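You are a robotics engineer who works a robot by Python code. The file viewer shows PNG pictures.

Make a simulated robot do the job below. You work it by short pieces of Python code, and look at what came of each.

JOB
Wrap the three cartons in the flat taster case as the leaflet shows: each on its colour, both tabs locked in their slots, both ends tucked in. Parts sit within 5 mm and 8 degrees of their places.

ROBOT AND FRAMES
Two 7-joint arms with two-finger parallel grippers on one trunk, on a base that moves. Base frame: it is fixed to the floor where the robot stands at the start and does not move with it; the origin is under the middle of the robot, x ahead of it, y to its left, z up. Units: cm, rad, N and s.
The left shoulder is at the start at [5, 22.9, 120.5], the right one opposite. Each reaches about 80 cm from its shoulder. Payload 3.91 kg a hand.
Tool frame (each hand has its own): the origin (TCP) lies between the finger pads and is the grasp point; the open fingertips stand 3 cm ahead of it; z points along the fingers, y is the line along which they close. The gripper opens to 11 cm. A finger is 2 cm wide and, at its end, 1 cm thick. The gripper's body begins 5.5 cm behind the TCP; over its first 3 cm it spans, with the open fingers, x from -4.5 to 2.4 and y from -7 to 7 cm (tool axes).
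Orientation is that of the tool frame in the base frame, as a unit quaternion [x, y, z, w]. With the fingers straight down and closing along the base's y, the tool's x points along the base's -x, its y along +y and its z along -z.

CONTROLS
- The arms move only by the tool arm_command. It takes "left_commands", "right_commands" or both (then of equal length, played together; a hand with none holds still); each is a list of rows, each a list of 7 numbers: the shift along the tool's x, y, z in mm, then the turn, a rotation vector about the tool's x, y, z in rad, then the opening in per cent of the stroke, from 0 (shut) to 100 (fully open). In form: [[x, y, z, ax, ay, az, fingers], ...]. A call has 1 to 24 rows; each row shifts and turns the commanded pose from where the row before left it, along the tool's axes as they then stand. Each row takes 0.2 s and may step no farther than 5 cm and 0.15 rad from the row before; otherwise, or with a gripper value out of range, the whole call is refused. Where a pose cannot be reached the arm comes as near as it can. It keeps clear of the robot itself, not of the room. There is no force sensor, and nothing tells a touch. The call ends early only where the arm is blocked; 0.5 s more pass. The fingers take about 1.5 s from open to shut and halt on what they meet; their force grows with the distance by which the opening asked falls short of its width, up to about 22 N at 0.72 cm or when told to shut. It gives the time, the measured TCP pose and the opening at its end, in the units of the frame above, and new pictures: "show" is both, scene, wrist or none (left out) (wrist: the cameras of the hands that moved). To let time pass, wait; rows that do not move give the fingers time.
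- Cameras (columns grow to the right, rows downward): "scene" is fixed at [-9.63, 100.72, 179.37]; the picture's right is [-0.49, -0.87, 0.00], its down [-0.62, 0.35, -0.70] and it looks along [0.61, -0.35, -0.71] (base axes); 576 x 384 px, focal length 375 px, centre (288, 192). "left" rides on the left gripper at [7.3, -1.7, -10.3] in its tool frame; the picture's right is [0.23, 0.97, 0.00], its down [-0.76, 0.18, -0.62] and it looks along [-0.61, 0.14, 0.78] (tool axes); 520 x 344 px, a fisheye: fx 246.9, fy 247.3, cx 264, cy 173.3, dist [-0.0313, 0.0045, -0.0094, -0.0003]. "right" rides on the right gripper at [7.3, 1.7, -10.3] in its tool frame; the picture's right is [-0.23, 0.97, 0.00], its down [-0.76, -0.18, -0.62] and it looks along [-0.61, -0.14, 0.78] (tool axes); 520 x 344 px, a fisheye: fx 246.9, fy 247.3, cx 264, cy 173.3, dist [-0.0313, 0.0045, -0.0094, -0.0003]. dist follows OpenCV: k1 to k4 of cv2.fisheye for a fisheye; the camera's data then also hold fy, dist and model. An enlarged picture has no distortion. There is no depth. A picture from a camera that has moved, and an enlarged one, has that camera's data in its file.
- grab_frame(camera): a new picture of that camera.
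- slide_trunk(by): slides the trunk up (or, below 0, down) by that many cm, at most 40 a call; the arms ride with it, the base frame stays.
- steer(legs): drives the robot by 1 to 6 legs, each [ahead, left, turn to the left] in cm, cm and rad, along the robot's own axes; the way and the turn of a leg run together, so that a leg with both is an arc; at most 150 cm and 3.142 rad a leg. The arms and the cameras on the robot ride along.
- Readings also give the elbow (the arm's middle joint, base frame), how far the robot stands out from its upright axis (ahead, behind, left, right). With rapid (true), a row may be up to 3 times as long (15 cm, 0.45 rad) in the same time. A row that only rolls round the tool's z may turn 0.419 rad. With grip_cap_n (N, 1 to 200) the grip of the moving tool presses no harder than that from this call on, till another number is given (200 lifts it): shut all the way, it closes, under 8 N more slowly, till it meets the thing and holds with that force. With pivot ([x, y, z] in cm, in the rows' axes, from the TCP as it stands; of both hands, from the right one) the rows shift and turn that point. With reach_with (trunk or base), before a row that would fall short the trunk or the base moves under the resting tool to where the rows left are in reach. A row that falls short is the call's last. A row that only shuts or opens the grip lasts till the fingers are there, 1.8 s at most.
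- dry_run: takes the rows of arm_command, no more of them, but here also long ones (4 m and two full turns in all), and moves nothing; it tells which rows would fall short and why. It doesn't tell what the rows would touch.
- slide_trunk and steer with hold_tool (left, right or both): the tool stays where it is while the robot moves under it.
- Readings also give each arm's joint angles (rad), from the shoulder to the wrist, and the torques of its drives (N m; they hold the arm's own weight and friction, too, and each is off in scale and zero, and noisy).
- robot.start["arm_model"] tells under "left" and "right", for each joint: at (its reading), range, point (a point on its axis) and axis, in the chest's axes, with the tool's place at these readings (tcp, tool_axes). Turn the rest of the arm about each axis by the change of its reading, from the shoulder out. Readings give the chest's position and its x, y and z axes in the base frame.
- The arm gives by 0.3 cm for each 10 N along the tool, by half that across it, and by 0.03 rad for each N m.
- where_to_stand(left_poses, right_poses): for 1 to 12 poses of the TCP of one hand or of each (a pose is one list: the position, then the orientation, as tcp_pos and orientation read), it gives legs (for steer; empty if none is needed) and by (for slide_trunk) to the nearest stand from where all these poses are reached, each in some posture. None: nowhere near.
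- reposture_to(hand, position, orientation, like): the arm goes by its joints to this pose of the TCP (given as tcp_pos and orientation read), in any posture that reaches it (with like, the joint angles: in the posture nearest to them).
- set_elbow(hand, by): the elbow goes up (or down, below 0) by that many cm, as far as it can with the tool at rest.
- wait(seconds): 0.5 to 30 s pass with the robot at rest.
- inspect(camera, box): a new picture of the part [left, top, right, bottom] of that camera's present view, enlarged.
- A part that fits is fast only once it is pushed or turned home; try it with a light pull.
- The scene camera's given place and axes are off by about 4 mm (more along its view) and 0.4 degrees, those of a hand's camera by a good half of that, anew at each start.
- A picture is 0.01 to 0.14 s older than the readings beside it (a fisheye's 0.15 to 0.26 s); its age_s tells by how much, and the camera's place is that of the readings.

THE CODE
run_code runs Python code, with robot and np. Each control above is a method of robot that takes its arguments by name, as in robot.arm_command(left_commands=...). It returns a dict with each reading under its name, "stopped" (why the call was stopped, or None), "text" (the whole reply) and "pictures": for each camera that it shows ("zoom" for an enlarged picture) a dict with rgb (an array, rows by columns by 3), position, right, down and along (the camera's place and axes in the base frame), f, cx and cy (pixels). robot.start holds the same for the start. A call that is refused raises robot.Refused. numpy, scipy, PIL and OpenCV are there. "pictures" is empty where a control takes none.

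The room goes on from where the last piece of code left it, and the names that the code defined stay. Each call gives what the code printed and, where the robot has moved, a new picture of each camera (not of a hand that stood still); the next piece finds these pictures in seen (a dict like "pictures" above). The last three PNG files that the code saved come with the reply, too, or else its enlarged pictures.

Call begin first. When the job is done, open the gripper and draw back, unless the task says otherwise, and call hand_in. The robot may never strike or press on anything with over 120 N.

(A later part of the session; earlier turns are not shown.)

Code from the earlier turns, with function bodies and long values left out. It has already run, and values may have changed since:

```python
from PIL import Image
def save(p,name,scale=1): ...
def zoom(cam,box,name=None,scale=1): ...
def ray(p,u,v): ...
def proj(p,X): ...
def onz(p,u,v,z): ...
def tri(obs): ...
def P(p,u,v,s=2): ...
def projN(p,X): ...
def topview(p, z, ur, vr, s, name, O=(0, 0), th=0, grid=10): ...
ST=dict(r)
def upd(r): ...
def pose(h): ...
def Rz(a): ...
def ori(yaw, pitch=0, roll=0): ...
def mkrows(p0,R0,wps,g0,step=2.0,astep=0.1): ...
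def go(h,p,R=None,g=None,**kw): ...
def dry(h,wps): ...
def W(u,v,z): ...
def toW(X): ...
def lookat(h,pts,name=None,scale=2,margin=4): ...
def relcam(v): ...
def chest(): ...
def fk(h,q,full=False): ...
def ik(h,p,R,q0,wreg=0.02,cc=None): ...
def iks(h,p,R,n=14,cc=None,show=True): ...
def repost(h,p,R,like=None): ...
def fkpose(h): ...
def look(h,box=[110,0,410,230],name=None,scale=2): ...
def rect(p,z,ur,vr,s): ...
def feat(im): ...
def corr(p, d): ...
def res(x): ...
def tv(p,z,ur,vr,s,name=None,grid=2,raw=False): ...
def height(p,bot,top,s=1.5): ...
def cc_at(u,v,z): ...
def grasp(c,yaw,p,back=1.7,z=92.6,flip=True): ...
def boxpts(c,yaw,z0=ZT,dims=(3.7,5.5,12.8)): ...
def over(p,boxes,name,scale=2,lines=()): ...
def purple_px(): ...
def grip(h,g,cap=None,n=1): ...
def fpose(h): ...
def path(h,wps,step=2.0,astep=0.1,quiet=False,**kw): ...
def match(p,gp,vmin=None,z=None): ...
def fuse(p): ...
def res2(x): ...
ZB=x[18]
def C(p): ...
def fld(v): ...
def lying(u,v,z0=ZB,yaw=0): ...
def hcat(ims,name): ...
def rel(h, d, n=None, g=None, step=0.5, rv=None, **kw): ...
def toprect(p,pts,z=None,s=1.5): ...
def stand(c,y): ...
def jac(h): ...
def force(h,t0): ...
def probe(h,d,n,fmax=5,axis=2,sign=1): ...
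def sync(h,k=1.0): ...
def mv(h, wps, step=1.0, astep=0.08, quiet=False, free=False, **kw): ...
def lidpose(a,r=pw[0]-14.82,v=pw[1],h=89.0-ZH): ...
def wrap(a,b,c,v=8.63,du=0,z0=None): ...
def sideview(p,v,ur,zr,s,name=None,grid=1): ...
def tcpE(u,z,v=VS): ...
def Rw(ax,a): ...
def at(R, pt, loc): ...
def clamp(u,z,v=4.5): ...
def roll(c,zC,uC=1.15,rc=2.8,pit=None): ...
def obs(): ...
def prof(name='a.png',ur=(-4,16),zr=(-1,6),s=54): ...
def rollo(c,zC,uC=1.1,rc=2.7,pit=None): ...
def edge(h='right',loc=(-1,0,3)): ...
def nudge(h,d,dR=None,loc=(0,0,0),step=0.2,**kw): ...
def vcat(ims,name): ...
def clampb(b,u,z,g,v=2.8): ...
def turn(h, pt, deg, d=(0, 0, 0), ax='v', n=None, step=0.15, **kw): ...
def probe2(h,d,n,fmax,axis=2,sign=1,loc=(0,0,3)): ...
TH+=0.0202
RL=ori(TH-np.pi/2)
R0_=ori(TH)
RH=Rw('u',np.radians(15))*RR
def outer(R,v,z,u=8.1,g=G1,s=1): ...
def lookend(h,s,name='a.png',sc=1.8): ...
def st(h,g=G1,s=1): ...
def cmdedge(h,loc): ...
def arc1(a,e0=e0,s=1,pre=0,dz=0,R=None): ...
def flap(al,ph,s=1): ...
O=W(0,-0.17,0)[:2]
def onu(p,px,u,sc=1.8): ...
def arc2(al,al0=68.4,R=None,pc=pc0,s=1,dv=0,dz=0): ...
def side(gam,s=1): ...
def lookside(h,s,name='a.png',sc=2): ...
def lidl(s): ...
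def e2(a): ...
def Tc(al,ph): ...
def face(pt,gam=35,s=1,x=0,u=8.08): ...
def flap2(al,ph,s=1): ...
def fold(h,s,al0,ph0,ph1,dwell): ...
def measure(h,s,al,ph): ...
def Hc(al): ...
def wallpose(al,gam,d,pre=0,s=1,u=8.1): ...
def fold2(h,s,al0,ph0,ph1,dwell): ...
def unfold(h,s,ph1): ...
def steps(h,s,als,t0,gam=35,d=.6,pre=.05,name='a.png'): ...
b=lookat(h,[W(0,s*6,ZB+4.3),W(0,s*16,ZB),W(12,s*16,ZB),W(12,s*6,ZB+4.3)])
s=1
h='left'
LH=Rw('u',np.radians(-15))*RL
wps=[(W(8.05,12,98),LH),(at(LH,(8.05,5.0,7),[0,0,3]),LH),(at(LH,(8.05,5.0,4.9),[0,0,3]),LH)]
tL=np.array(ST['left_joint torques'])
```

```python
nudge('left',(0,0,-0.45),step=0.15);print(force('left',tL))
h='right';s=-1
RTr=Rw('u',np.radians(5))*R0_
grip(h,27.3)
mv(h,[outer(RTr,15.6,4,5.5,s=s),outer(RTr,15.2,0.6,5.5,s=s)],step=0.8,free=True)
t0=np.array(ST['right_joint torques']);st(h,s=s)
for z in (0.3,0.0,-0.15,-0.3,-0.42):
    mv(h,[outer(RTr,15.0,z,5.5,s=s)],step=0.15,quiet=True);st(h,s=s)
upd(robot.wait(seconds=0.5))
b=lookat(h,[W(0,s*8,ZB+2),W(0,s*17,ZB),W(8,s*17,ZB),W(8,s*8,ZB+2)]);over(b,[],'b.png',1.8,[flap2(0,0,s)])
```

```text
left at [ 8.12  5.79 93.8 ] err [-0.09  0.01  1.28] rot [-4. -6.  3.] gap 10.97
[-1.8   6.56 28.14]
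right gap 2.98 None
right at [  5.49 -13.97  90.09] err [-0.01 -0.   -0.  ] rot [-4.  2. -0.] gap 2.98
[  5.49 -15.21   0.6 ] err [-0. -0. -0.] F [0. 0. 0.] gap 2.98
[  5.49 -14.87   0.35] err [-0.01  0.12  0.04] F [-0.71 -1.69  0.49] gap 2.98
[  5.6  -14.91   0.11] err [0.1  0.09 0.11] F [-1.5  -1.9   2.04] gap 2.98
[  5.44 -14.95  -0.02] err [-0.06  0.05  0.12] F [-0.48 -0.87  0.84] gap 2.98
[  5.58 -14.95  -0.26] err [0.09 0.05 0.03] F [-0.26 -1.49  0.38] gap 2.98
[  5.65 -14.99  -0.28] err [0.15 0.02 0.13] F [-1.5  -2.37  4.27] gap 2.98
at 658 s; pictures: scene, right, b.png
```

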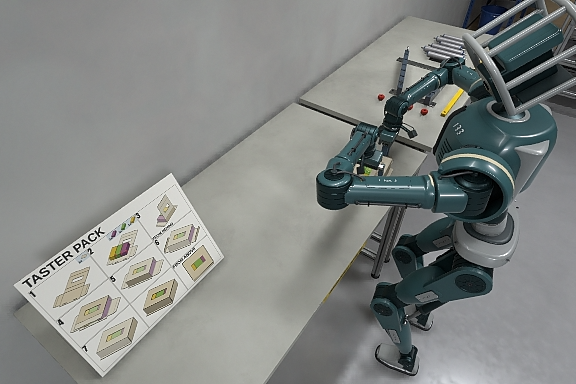

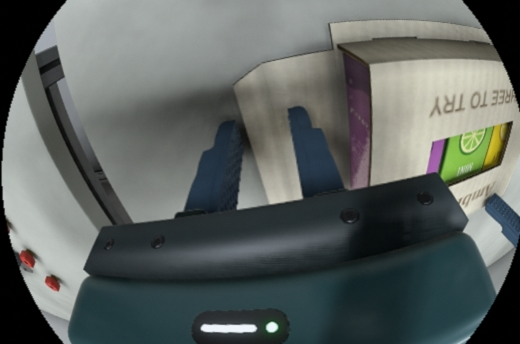

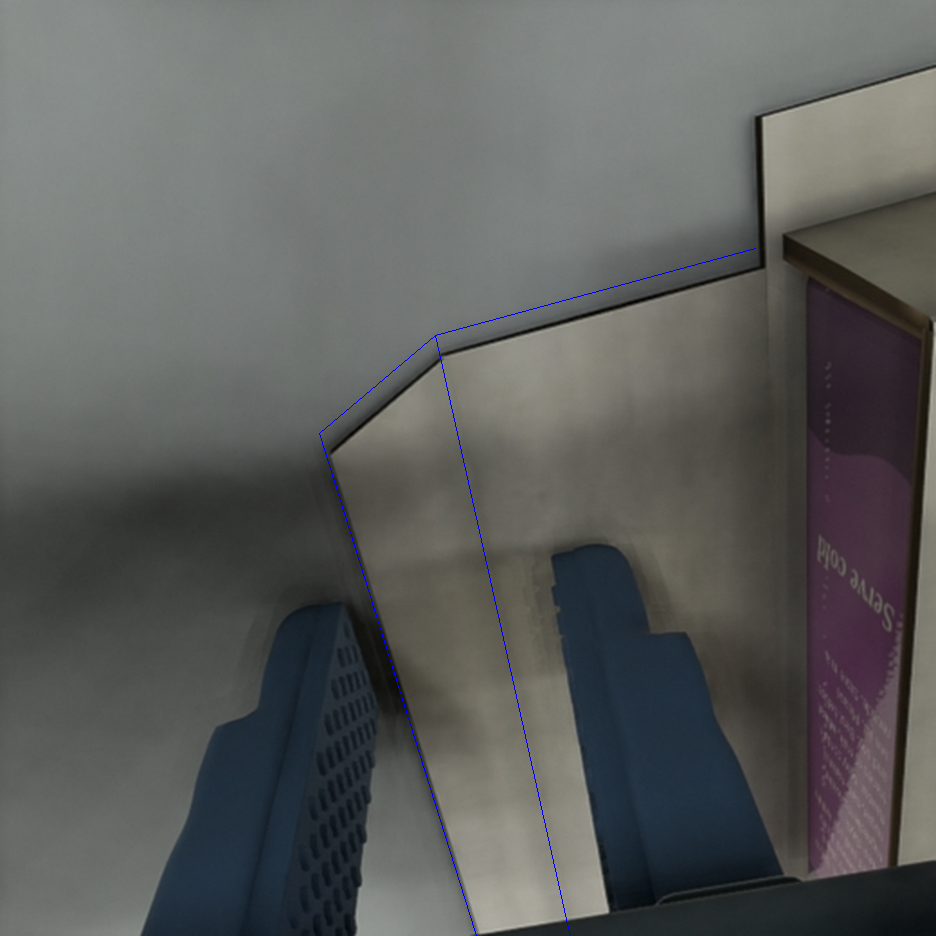

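```python
for v in (14.7,14.45,14.2,14.0,13.8,13.6,13.45,13.3):
    mv(h,[outer(RTr,v,-0.36,5.5,s=s)],step=0.15,quiet=True);print(v,end=' ');st(h,s=s)
    if -force(h,t0)[1]>20: break
upd(robot.wait(seconds=0.5))
b=lookat(h,[W(0,s*8,ZB+2),W(0,s*17,ZB),W(8,s*17,ZB),W(8,s*8,ZB+2)]);over(b,[],'b.png',1.8,[flap2(0,0,s)])
```

```text
14.7 [  5.55 -14.71  -0.32] err [0.03 0.   0.04] F [ 0.67 -2.1   0.7 ] gap 3.02
14.45 [  5.54 -14.56  -0.22] err [ 0.03 -0.13  0.14] F [-0.31 -3.42  1.86] gap 2.98
14.2 [  5.54 -14.5   -0.27] err [ 0.04 -0.23  0.09] F [-3.65 -7.04  1.58] gap 3.11
14.0 [  5.52 -14.43  -0.34] err [ 0.01 -0.3   0.02] F [ -2.09 -11.46   2.09] gap 3.2
13.8 [  5.51 -14.41  -0.35] err [ 0.   -0.45  0.  ] F [ -0.89 -13.89   0.89] gap 3.23
13.6 [  5.5  -14.4   -0.24] err [-0.   -0.59  0.1 ] F [ -0.96 -17.4    0.42] gap 3.31
13.45 [  5.51 -14.41  -0.24] err [ 0.01 -0.74  0.1 ] F [ -0.4  -20.54   3.59] gap 3.31
at 663 s; pictures: scene, right, b.png
```

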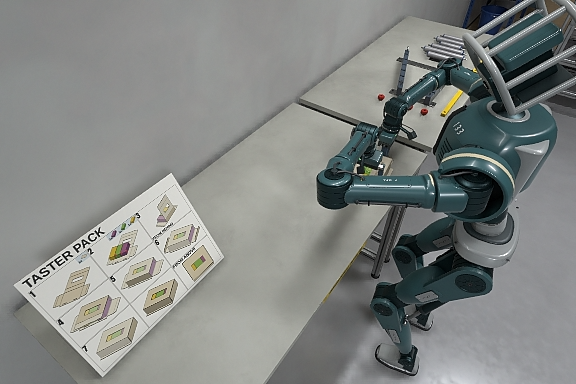

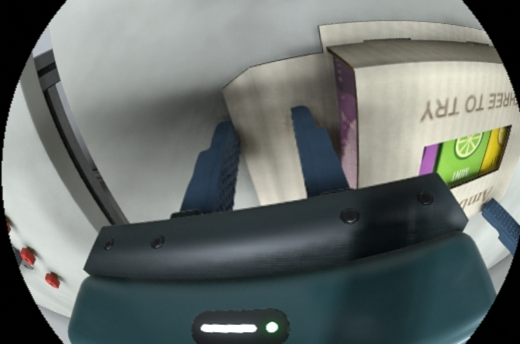

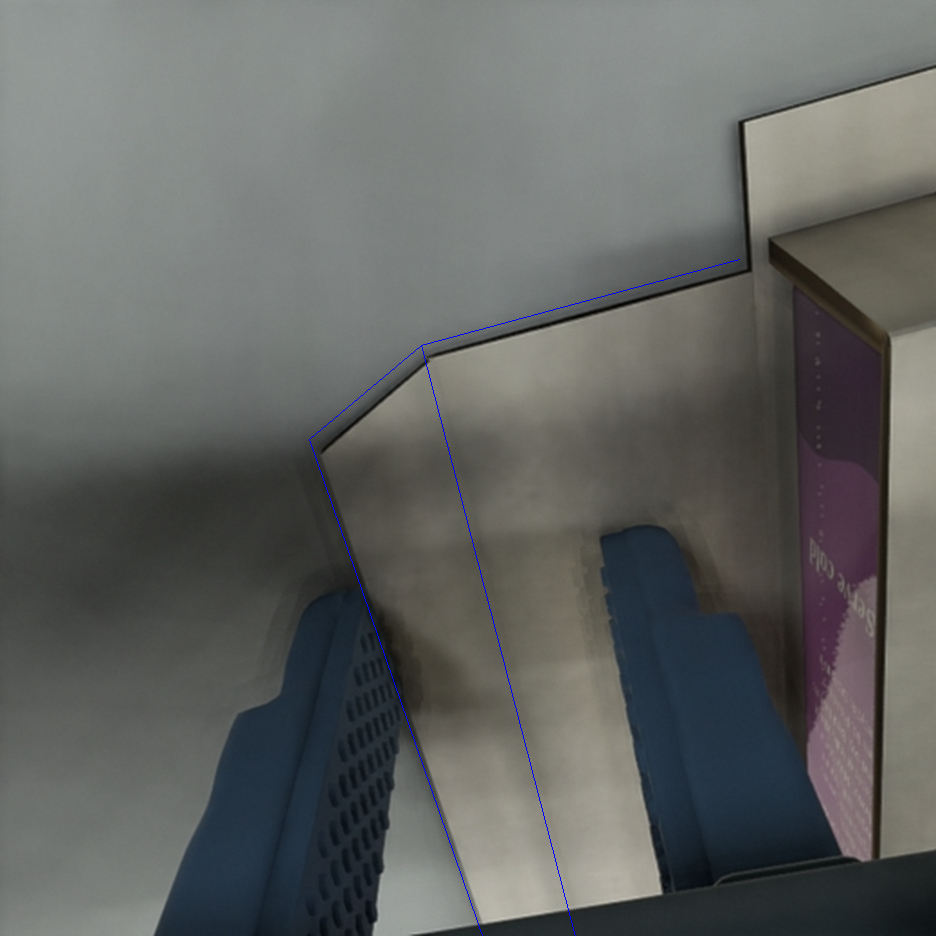

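```python
e0r=np.array([5.5,-13.45,-0.40])
for a_ in (1,2,4,6,9,12):
    mv(h,[arc1(a_,e0r,s,0.0,0,RTr)],step=0.12,quiet=True);print(a_,end=' ');st(h,s=s)
upd(robot.wait(seconds=0.5))
b=lookat(h,[W(0,s*8,ZB+2),W(0,s*17,ZB),W(8,s*17,ZB),W(8,s*8,ZB+2)]);over(b,[],'b.png',1.8,[flap2(11,0,s)])
```

```text
1 [  5.53 -14.38  -0.21] err [ 0.02 -0.7   0.07] F [ -2.73 -21.33   1.01] gap 3.32
2 [  5.47 -14.37  -0.26] err [-0.02 -0.68 -0.08] F [ -2.4  -18.47  -1.34] gap 3.36
4 [  5.43 -14.27  -0.06] err [-0.07 -0.6  -0.08] F [ -2.55 -18.44  -1.9 ] gap 3.34
6 [  5.45 -14.33   0.14] err [-0.04 -0.66 -0.09] F [ -5.49 -20.51  -0.02] gap 3.37
9 [  5.46 -14.25   0.54] err [-0.03 -0.63  0.02] F [ -3.46 -16.97  -1.27] gap 3.36
12 [  5.44 -14.2    0.77] err [-0.05 -0.64 -0.05] F [ -2.87 -19.54   0.54] gap 3.34
at 667 s; pictures: scene, right, b.png
```

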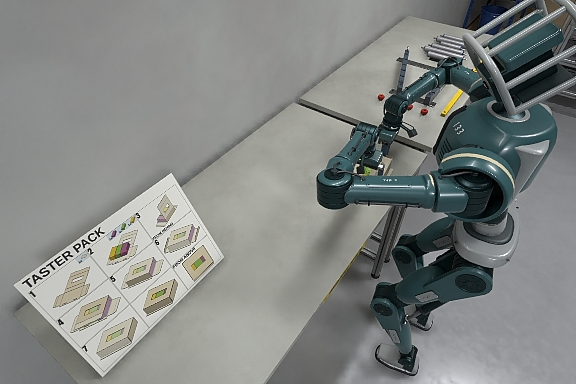

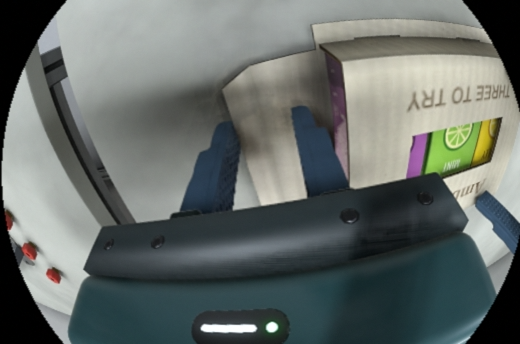

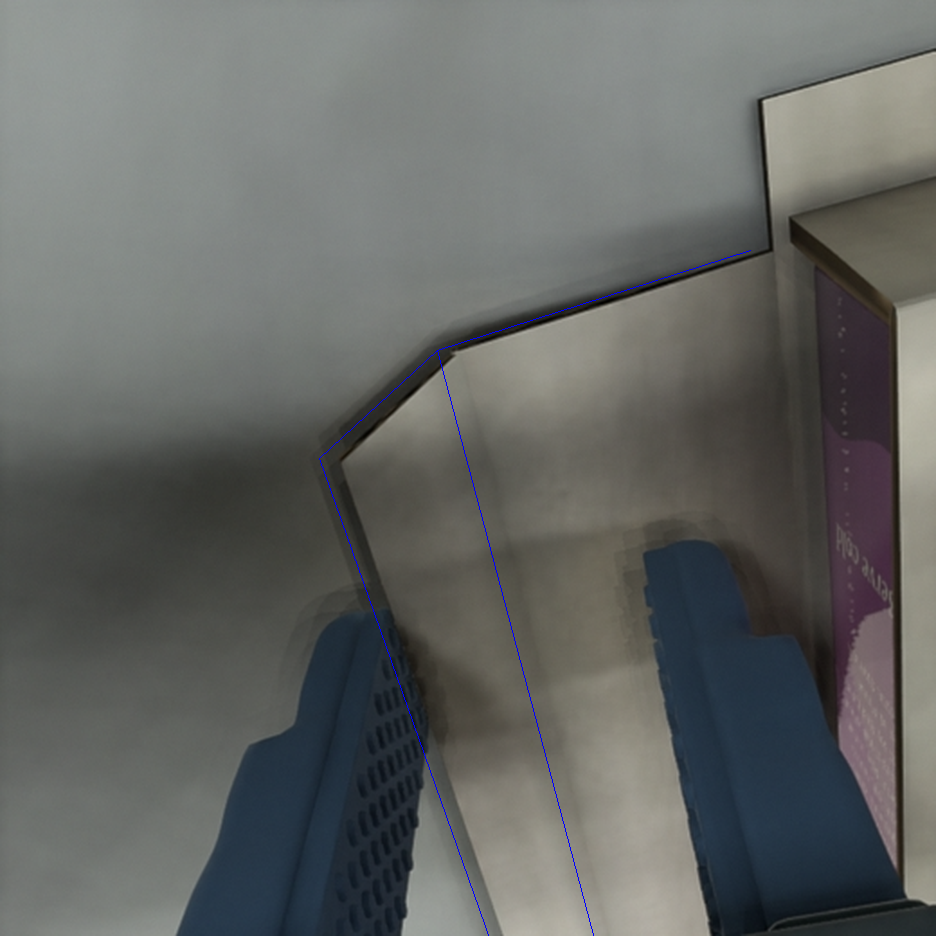

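```python
for a_,pre in ((15,0.05),(18,0.1),(21,0.2),(24,0.3),(27,0.4),(30,0.45)):
    mv(h,[arc1(a_,e0r,s,pre,0,RTr)],step=0.12,quiet=True);print(a_,end=' ');st(h,s=s)
upd(robot.wait(seconds=0.5))
b=lookat(h,[W(0,s*8,ZB+4),W(0,s*16,ZB),W(8,s*16,ZB),W(8,s*8,ZB+4)]);over(b,[],'b.png',1.8,[flap2(26,8,s),lidl(s)])
c=lookat('left',[W(-1,-4,ZB+4),W(-1,-14,ZB),W(16,-14,ZB+9),W(16,-4,ZB+4)],'c.png',2)
```

```text
15 [  5.51 -14.07   1.32] err [ 0.01 -0.53  0.19] F [ -2.96 -19.23   1.06] gap 3.34
18 [  5.6  -14.01   1.58] err [ 0.1  -0.56  0.16] F [ -2.64 -16.28   1.22] gap 3.26
21 [  5.57 -13.91   1.97] err [ 0.06 -0.49  0.27] F [ -1.39 -15.59   2.98] gap 3.22
24 [  5.57 -13.81   2.06] err [ 0.07 -0.42  0.08] F [ -1.89 -14.14   2.69] gap 3.19
27 [  5.52 -13.16   2.34] err [0.02 0.05 0.09] F [-2.48 -2.01 -0.04] gap 3.0
30 [  5.49 -13.11   2.66] err [-0.02  0.    0.15] F [-1.78 -0.83 -0.84] gap 3.0
at 674 s; pictures: scene, right, b.png, c.png
```

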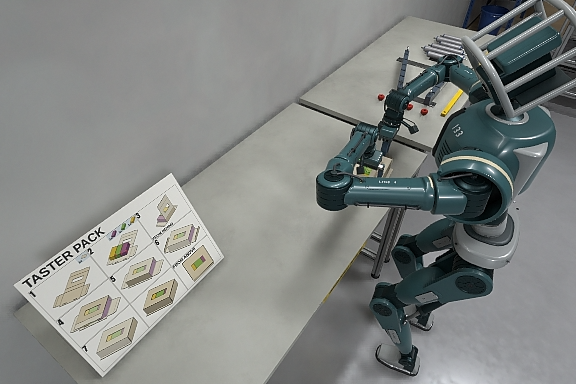

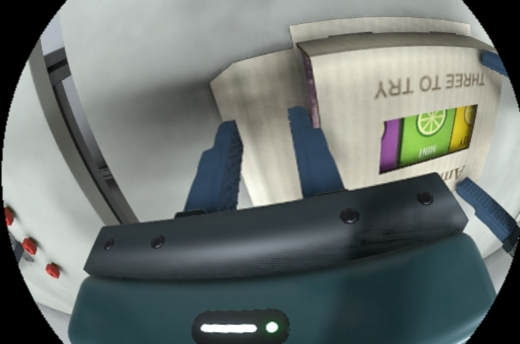

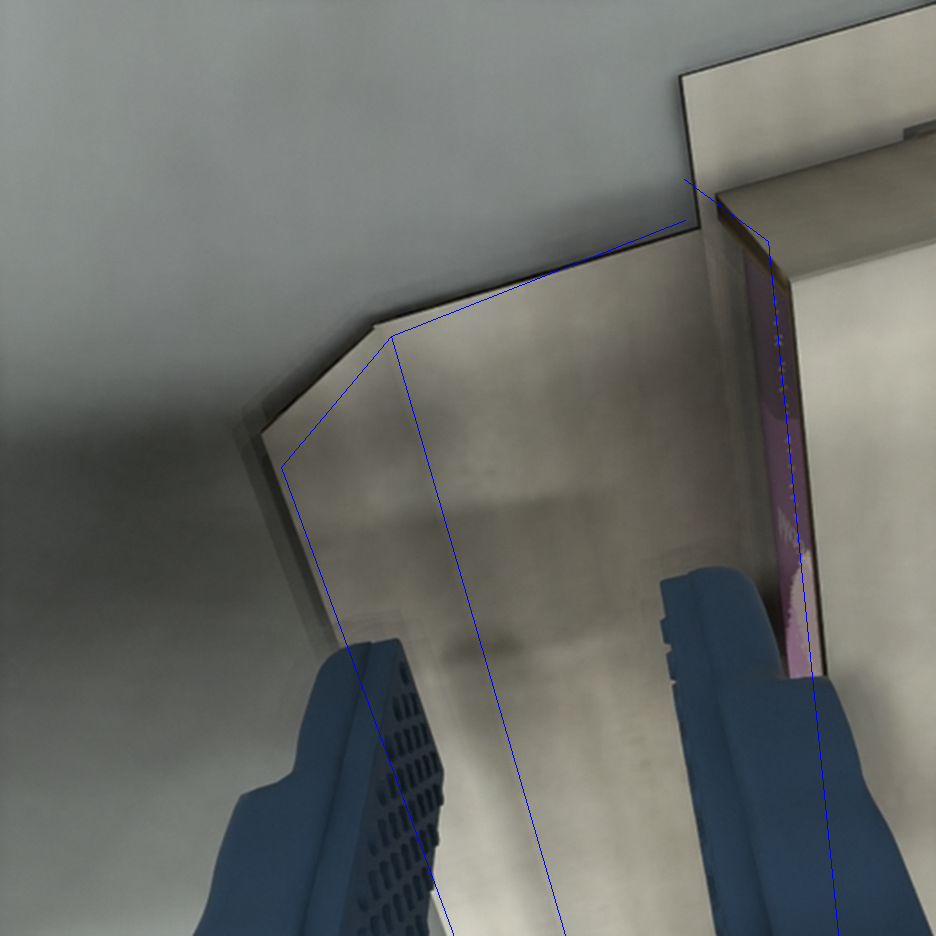

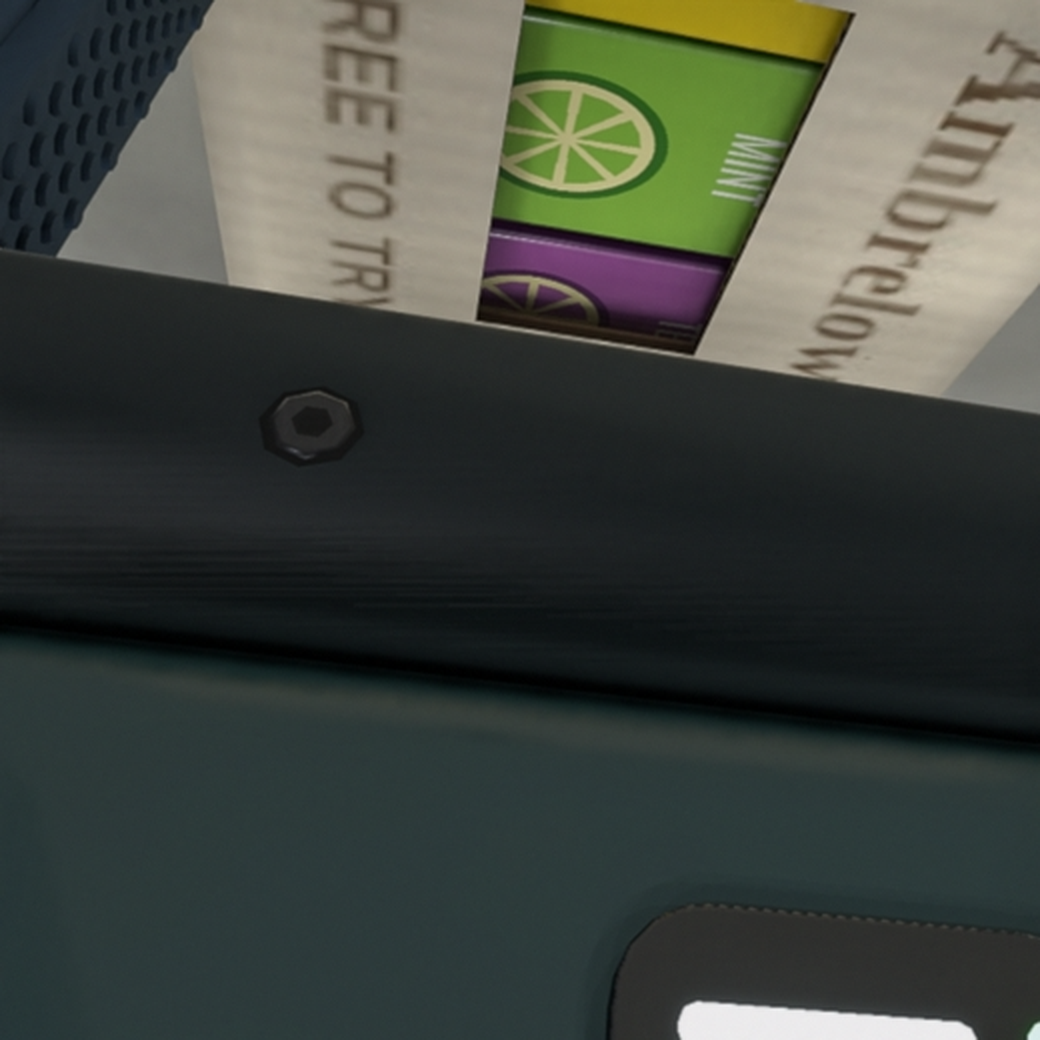

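```python
mv(h,[outer(RTr,15.5,3.0,5.5,s=s)],step=0.5,free=True)
upd(robot.wait(seconds=0.6))
b=lookat(h,[W(0,s*7,ZB+4),W(0,s*16,ZB),W(10,s*16,ZB),W(10,s*7,ZB+4)]);over(b,[],'b.png',1.8,[flap2(0,0,s),flap2(10,0,s),lidl(s),[W(0,s*5,ZB),W(0,s*8.65,ZB),W(14,s*8.65,ZB)]])
f=robot.grab_frame(camera='left')['pictures']['left'];Image.fromarray(f['rgb']).resize((1040,688)).save('c.png')
print(toW(fpose('left')[0]),force('left',tL))
```

```text
right at [  5.53 -14.17  92.59] err [0.03 0.1  0.09] rot [ 2. -3. -2.] gap 3.0
[ 8.17  5.86 93.75] [-0.96  6.58 25.78]
at 676 s; pictures: scene, right, b.png, c.png
```

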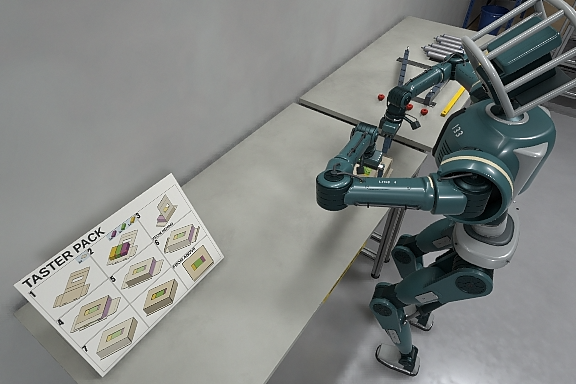

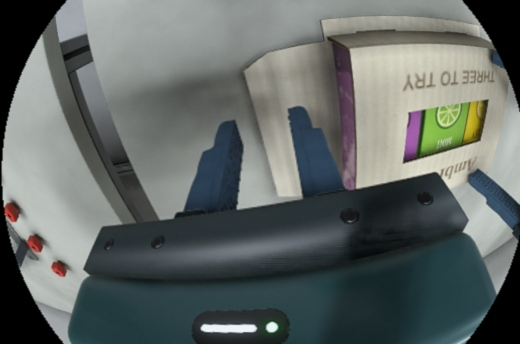

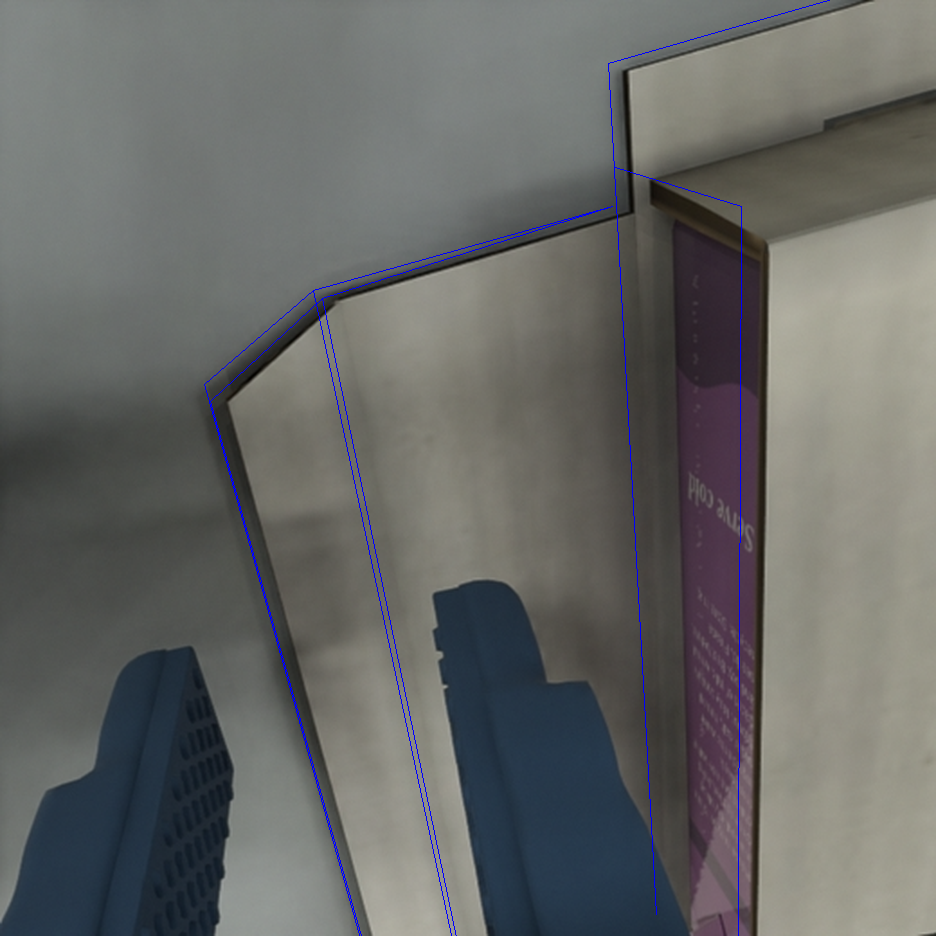

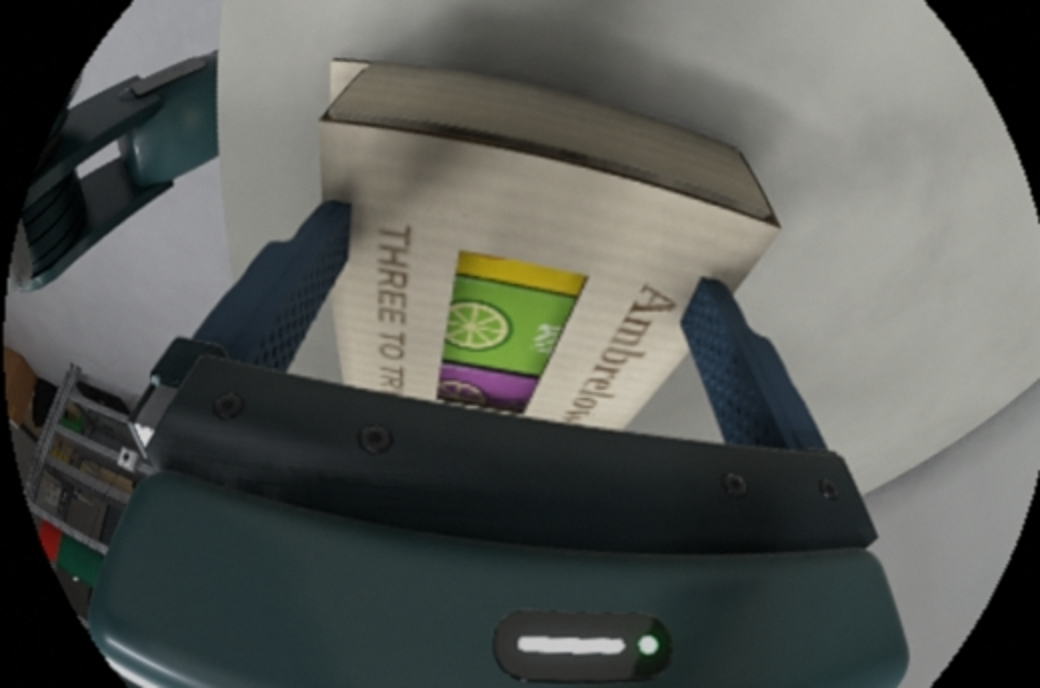

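```python
O_old=O.copy() if hasattr(O,'copy') else np.array(O)
print(O,TH,W(0,0.15,0)-W(0,0,0))
d=W(0.05,0.15,0)-W(0,0,0)
O=np.array(O,float);O[:2]+=d[:2]
print(toW(fpose('right')[0]))
wps=[(W(8.08,s*19,96),side(15,s)),face((16,4),s=s)]
print(dry(h,[(W(5.5,-15,96),R0_)]+wps+[face(Tc(0,130),s=s),wallpose(6,3,.3,.35,s),wallpose(90,35,.6,.05,s)])['text'])
```

```text
[58.   20.45] 0.5524 [-0.08  0.13  0.  ]
[  5.46 -14.31  92.59]
every row is in reach
every row is in reach
at 676 s; pictures: scene
```

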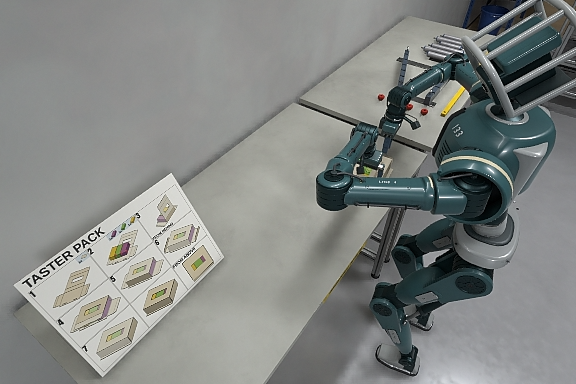

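```python
mv(h,[(W(5.5,-15,96),R0_),(W(8.08,s*18,96),side(15,s))],step=1.5,astep=0.14,free=True)
grip(h,55)
mv(h,[face((15.5,4),s=s)],step=1.0,astep=0.1,free=True)
upd(robot.wait(seconds=0.6))
a=lookat(h,[W(0,s*8.6,ZB+5),W(0,s*15,ZB-0.5),W(16,s*15,ZB-0.5),W(16,s*8.6,ZB+5)],None,margin=2)
over(a,[],'b.png',2,[flap2(0,0,s),flap2(6,0,s),lidl(s)])
```

```text
right at [  8.01 -18.14  96.02] err [-0.07 -0.14  0.02] rot [ 1. -2.  4.] gap 3.0
right gap 6.07 None
right at [  8.24 -17.25  92.97] err [ 0.16 -0.03  0.13] rot [ 1. -3. -3.] gap 6.07
at 682 s; pictures: scene, right, b.png
```

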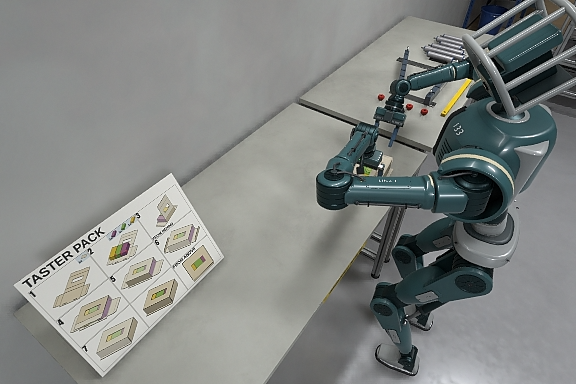

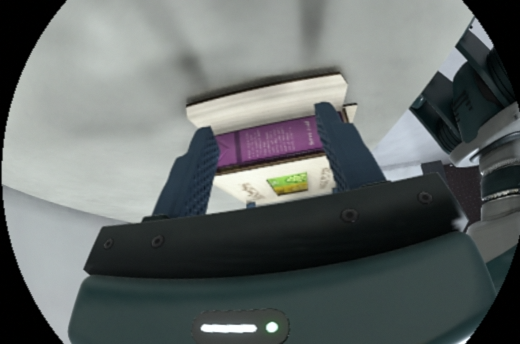

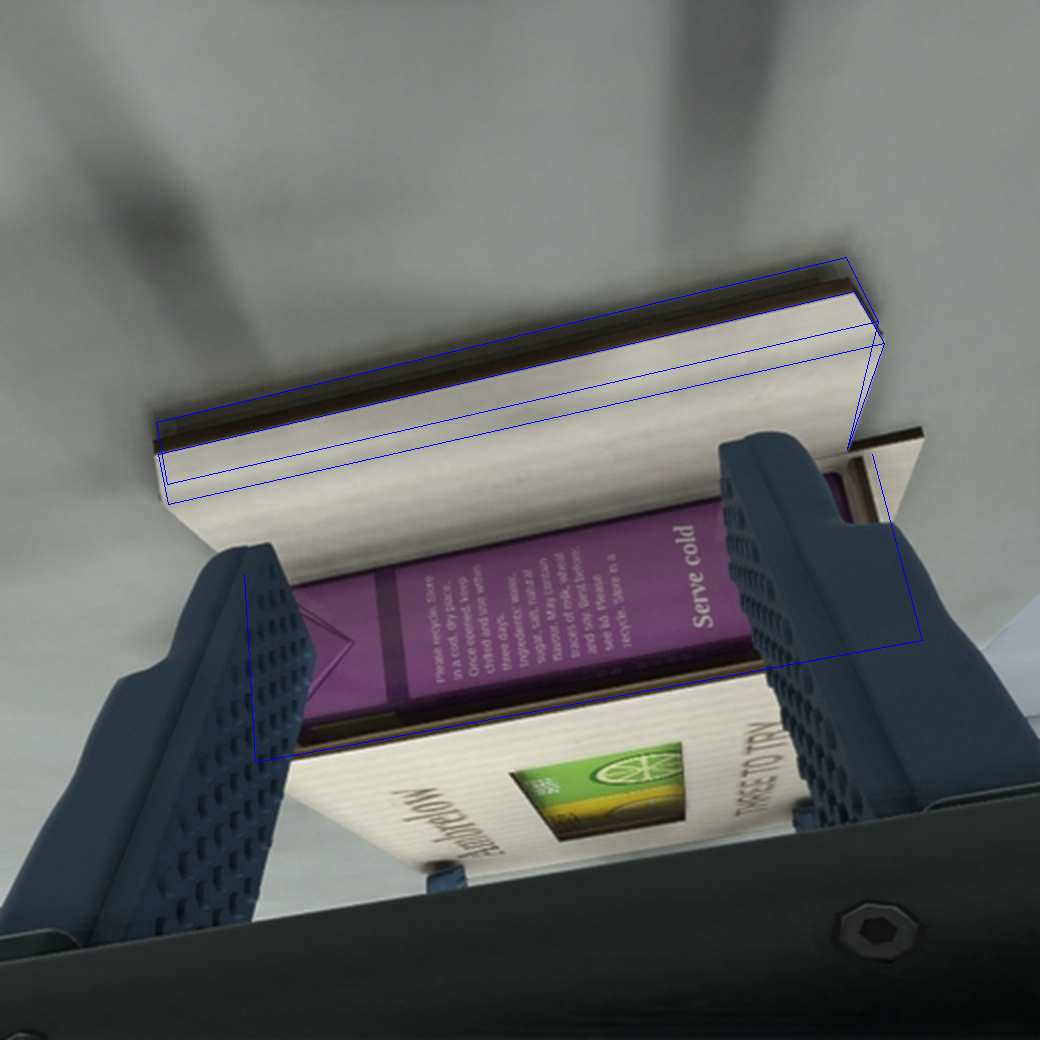

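```python
RT12=Rw('u',np.radians(12))*R0_
mv(h,[(W(8.08,s*18,96),side(15,s)),(W(5.5,-15,96),RT12)],step=1.5,astep=0.14,free=True)
grip(h,27.3)
mv(h,[outer(RT12,15.3,3,5.5,s=s),outer(RT12,15.1,0.6,5.5,s=s)],step=0.8,free=True)
t0=np.array(ST['right_joint torques']);st(h,s=s)
for z in (0.2,0.0,-0.12,-0.22):
    mv(h,[outer(RT12,15.0,z,5.5,s=s)],step=0.15,quiet=True);st(h,s=s)
for v in (14.6,14.3,14.1,13.9,13.75,13.6):
    mv(h,[outer(RT12,v,-0.2,5.5,s=s)],step=0.15,quiet=True);print(v,end=' ');st(h,s=s)
    if -force(h,t0)[1]>13: break
upd(robot.wait(seconds=0.5))
b=lookat(h,[W(0,s*8,ZB+2),W(0,s*17,ZB),W(8,s*17,ZB),W(8,s*8,ZB+2)]);over(b,[],'b.png',1.8,[flap2(5,0,s)])
```

```text
right at [  5.39 -14.91  96.05] err [-0.11  0.09  0.05] rot [-4.  5. -4.] gap 6.07
right gap 2.97 None
right at [  5.39 -14.14  90.17] err [-0.11  0.12 -0.05] rot [ 1. -2.  2.] gap 2.97
[  5.4  -14.97   0.55] err [-0.05  0.06 -0.03] F [0. 0. 0.] gap 2.97
[  5.52 -15.01   0.17] err [ 0.02 -0.02 -0.03] F [-0.78 -1.65  0.88] gap 2.97
[  5.52 -15.     0.08] err [ 0.02 -0.02  0.07] F [-1.42 -1.84  1.72] gap 2.97
[  5.56 -14.96  -0.13] err [ 0.05  0.02 -0.02] F [-0.62 -1.67  0.76] gap 2.97
[  5.58 -14.98  -0.15] err [ 0.07 -0.    0.07] F [-2.57 -2.91  5.02] gap 2.96
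14.6 [  5.65 -14.7   -0.15] err [ 0.15 -0.07  0.04] F [-2.82 -6.1   4.1 ] gap 3.02
14.3 [  5.64 -14.4   -0.16] err [ 0.15 -0.05  0.04] F [-2.71 -6.89  1.81] gap 3.06
14.1 [  5.67 -14.4   -0.14] err [ 0.16 -0.23  0.07] F [-1.83 -8.54  1.83] gap 3.09
13.9 [  5.66 -14.47  -0.21] err [ 0.16 -0.46 -0.01] F [ -3.44 -11.96   4.73] gap 3.14
13.75 [  5.67 -14.47  -0.23] err [ 0.18 -0.56 -0.03] F [ -4.64 -14.46   4.91] gap 3.19
at 696 s; pictures: scene, right, b.png
```

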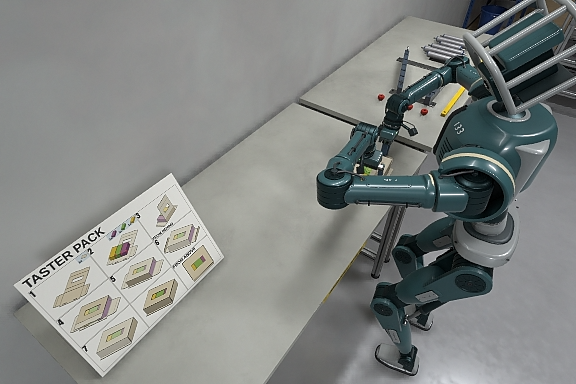

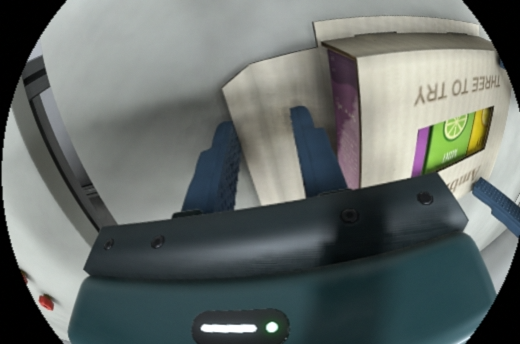

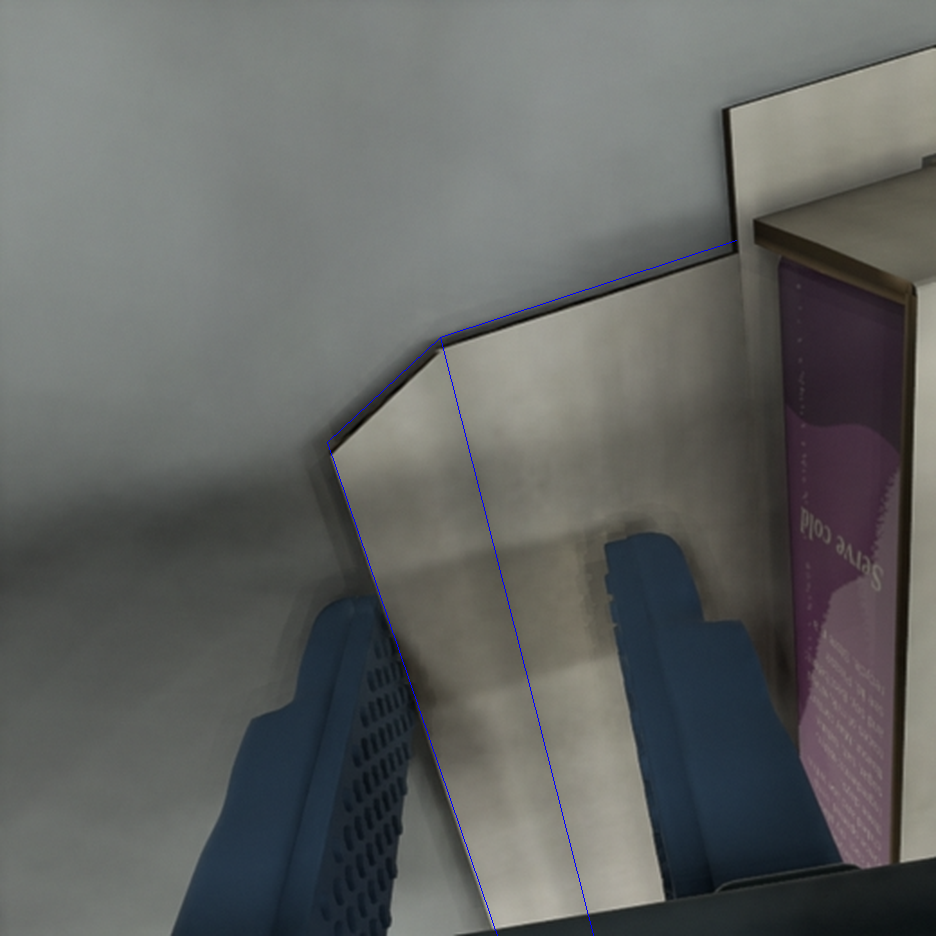

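```python
def arc3(a,pre=0,dz=0,g=3.0,R=None):
    a=np.radians(a);a0=np.radians(5)
    return outer(RT12 if R is None else R,13.75-5.83*(np.cos(a0)-np.cos(a))+pre,-0.2+5.83*(np.sin(a)-np.sin(a0))+dz,5.5,g=g,s=-1)
for a_,pre,dz in ((7,0,0),(10,0,0),(14,0,-0.05),(18,0,-0.1),(22,0.05,-0.15),(26,0.1,-0.2),(30,0.15,-0.25)):
    mv(h,[arc3(a_,pre,dz)],step=0.12,quiet=True);print(a_,end=' ');st(h,s=s)
upd(robot.wait(seconds=0.5))
b=lookat(h,[W(0,s*8,ZB+4),W(0,s*16,ZB),W(8,s*16,ZB),W(8,s*8,ZB+4)]);over(b,[],'b.png',1.8,[flap2(26,8,s),lidl(s)])
```

```text
7 [  5.69 -14.41  -0.13] err [ 0.2  -0.51 -0.13] F [ -2.77 -12.83  -2.24] gap 3.22
10 [  5.64 -14.36   0.23] err [ 0.15 -0.51 -0.07] F [ -3.14 -13.19  -1.04] gap 3.22
14 [  5.7  -14.26   0.56] err [ 0.2  -0.48 -0.08] F [ -2.98 -16.27   0.36] gap 3.25
18 [  5.66 -14.17   0.92] err [ 0.16 -0.51 -0.06] F [ -1.43 -15.52   1.05] gap 3.25
22 [  5.69 -14.03   1.36] err [ 0.18 -0.46  0.05] F [ -1.44 -15.19   1.32] gap 3.24
26 [  5.67 -13.93   1.72] err [ 0.17 -0.49  0.08] F [ -1.51 -14.75   1.97] gap 3.21
30 [  5.69 -13.52   2.06] err [ 0.19 -0.27  0.11] F [ -2.5  -11.27   3.73] gap 3.14
at 702 s; pictures: scene, right, b.png
```

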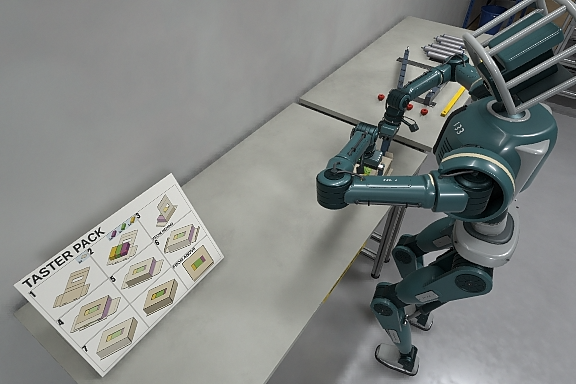

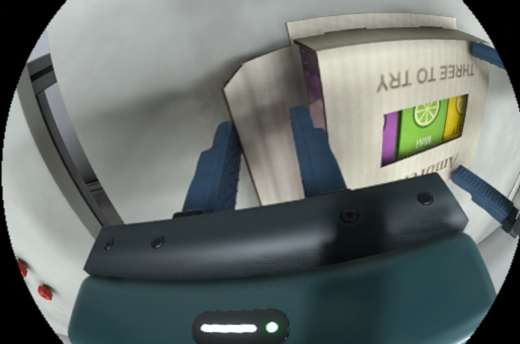

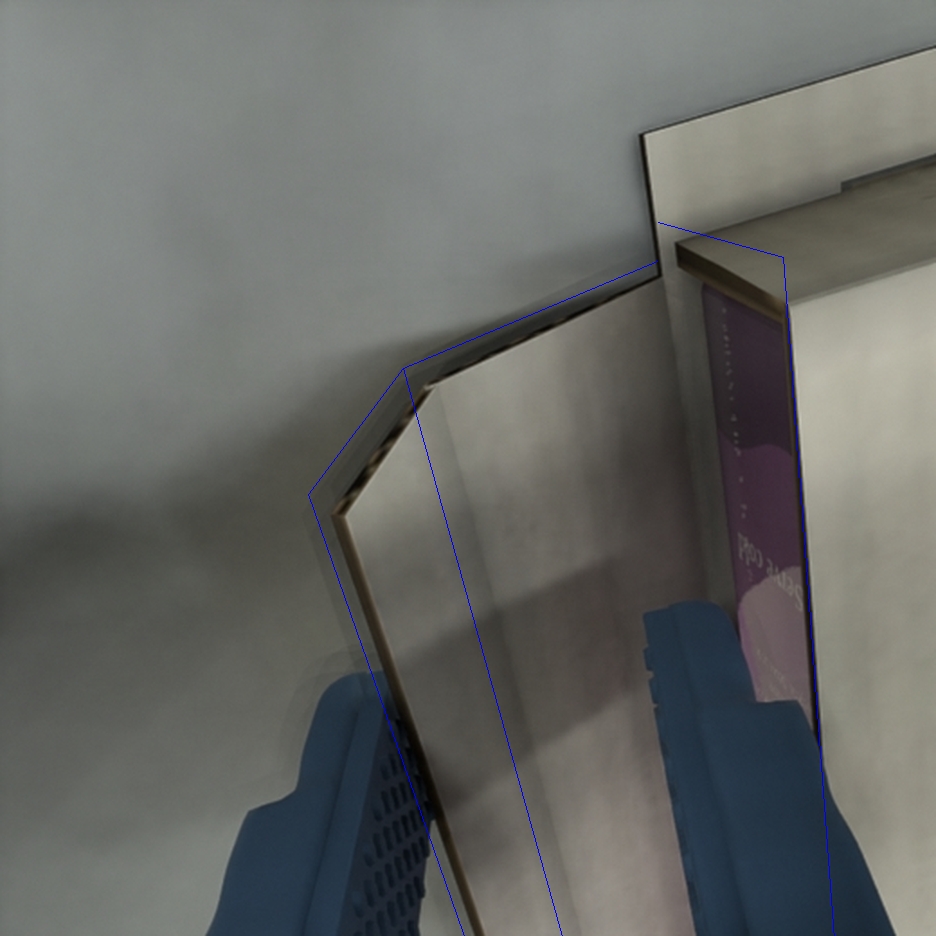

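```python
def Rt(t): return Rw('u',np.radians(t))*R0_
def og(v,z,t,g): p,R=outer(Rt(t),v,z,5.5,g=g,s=-1);return (p,R,g/0.11)
mv(h,[og(13.0,2.3,11,3.0)],step=0.12,quiet=True);st(h,s=s)
mv(h,[og(12.75,2.6,9,2.4)],step=0.12,quiet=True);st(h,s=s)
mv(h,[og(12.35,2.95,7,1.9)],step=0.12,quiet=True);st(h,s=s)
mv(h,[og(11.9,3.3,4,1.5)],step=0.12,quiet=True);st(h,s=s)
upd(robot.wait(seconds=0.5))
b=lookat(h,[W(0,s*7,ZB+5),W(0,s*14,ZB),W(8,s*14,ZB),W(8,s*7,ZB+5)]);over(b,[],'b.png',1.8,[flap2(54,5,s),lidl(s)])
```

```text
[  5.76 -13.1    2.37] err [ 0.26 -0.05  0.07] F [-1.34 -6.45  0.97] gap 3.06
[  5.74 -12.76   2.68] err [ 0.23 -0.01  0.07] F [-2.03 -6.02  0.93] gap 2.39
[  5.65 -12.35   3.01] err [0.14 0.03 0.06] F [-0.91 -4.69 -1.12] gap 1.94
[  5.58 -11.83   3.23] err [ 0.07  0.06 -0.07] F [-3.28 -5.27  2.58] gap 1.5
at 708 s; pictures: scene, right, b.png
```

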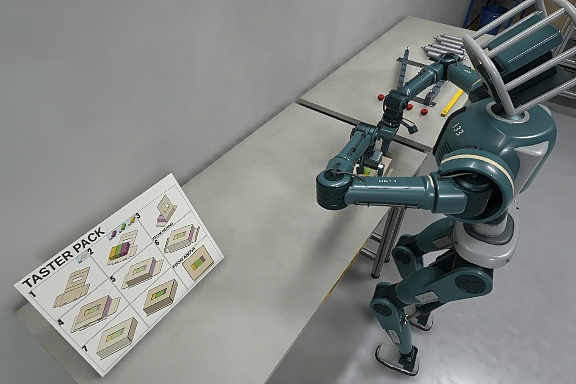

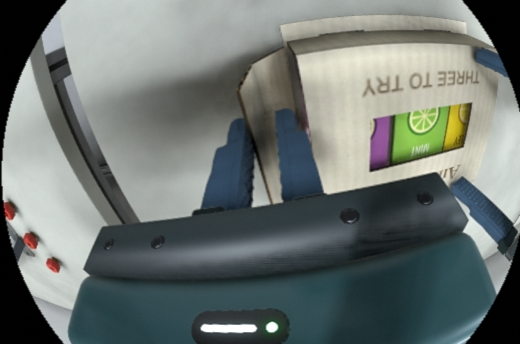

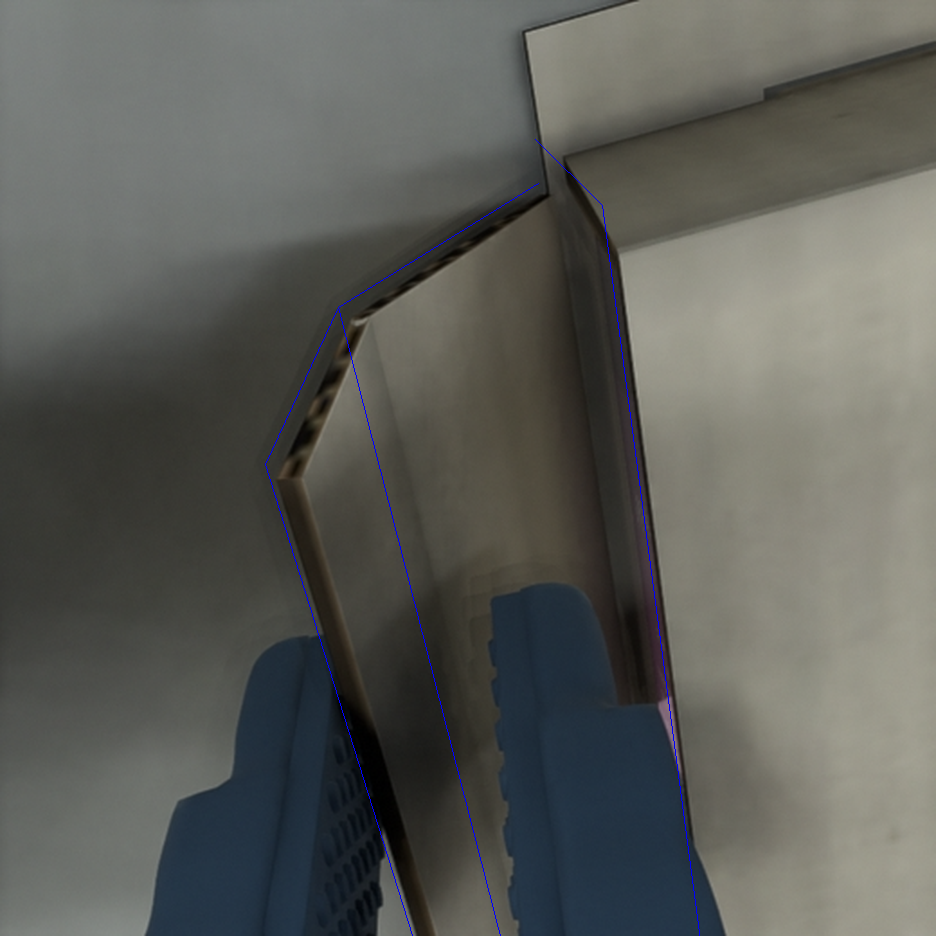

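```python
mv(h,[og(11.55,3.55,2,1.5),og(11.2,3.72,0,1.5)],step=0.12,quiet=True);st(h,s=s)
mv(h,[og(11.2,3.42,0,1.5)],step=0.1,quiet=True);st(h,s=s)
upd(robot.wait(seconds=0.5))
b=lookat(h,[W(0,s*7,ZB+5),W(0,s*14,ZB),W(8,s*14,ZB),W(8,s*7,ZB+5)]);over(b,[],'b.png',1.8,[flap2(62,10,s),lidl(s)])
print(edge(h,(0,0,3)))
```

```text
[  5.6  -11.15   3.64] err [ 0.1   0.05 -0.08] F [-3.68 -6.21 -0.15] gap 1.48
[  5.53 -11.28   3.5 ] err [ 0.02 -0.07  0.08] F [-2.97 -6.55  2.06] gap 1.49
[  5.53 -10.53   3.5 ]
at 711 s; pictures: scene, right, b.png
```

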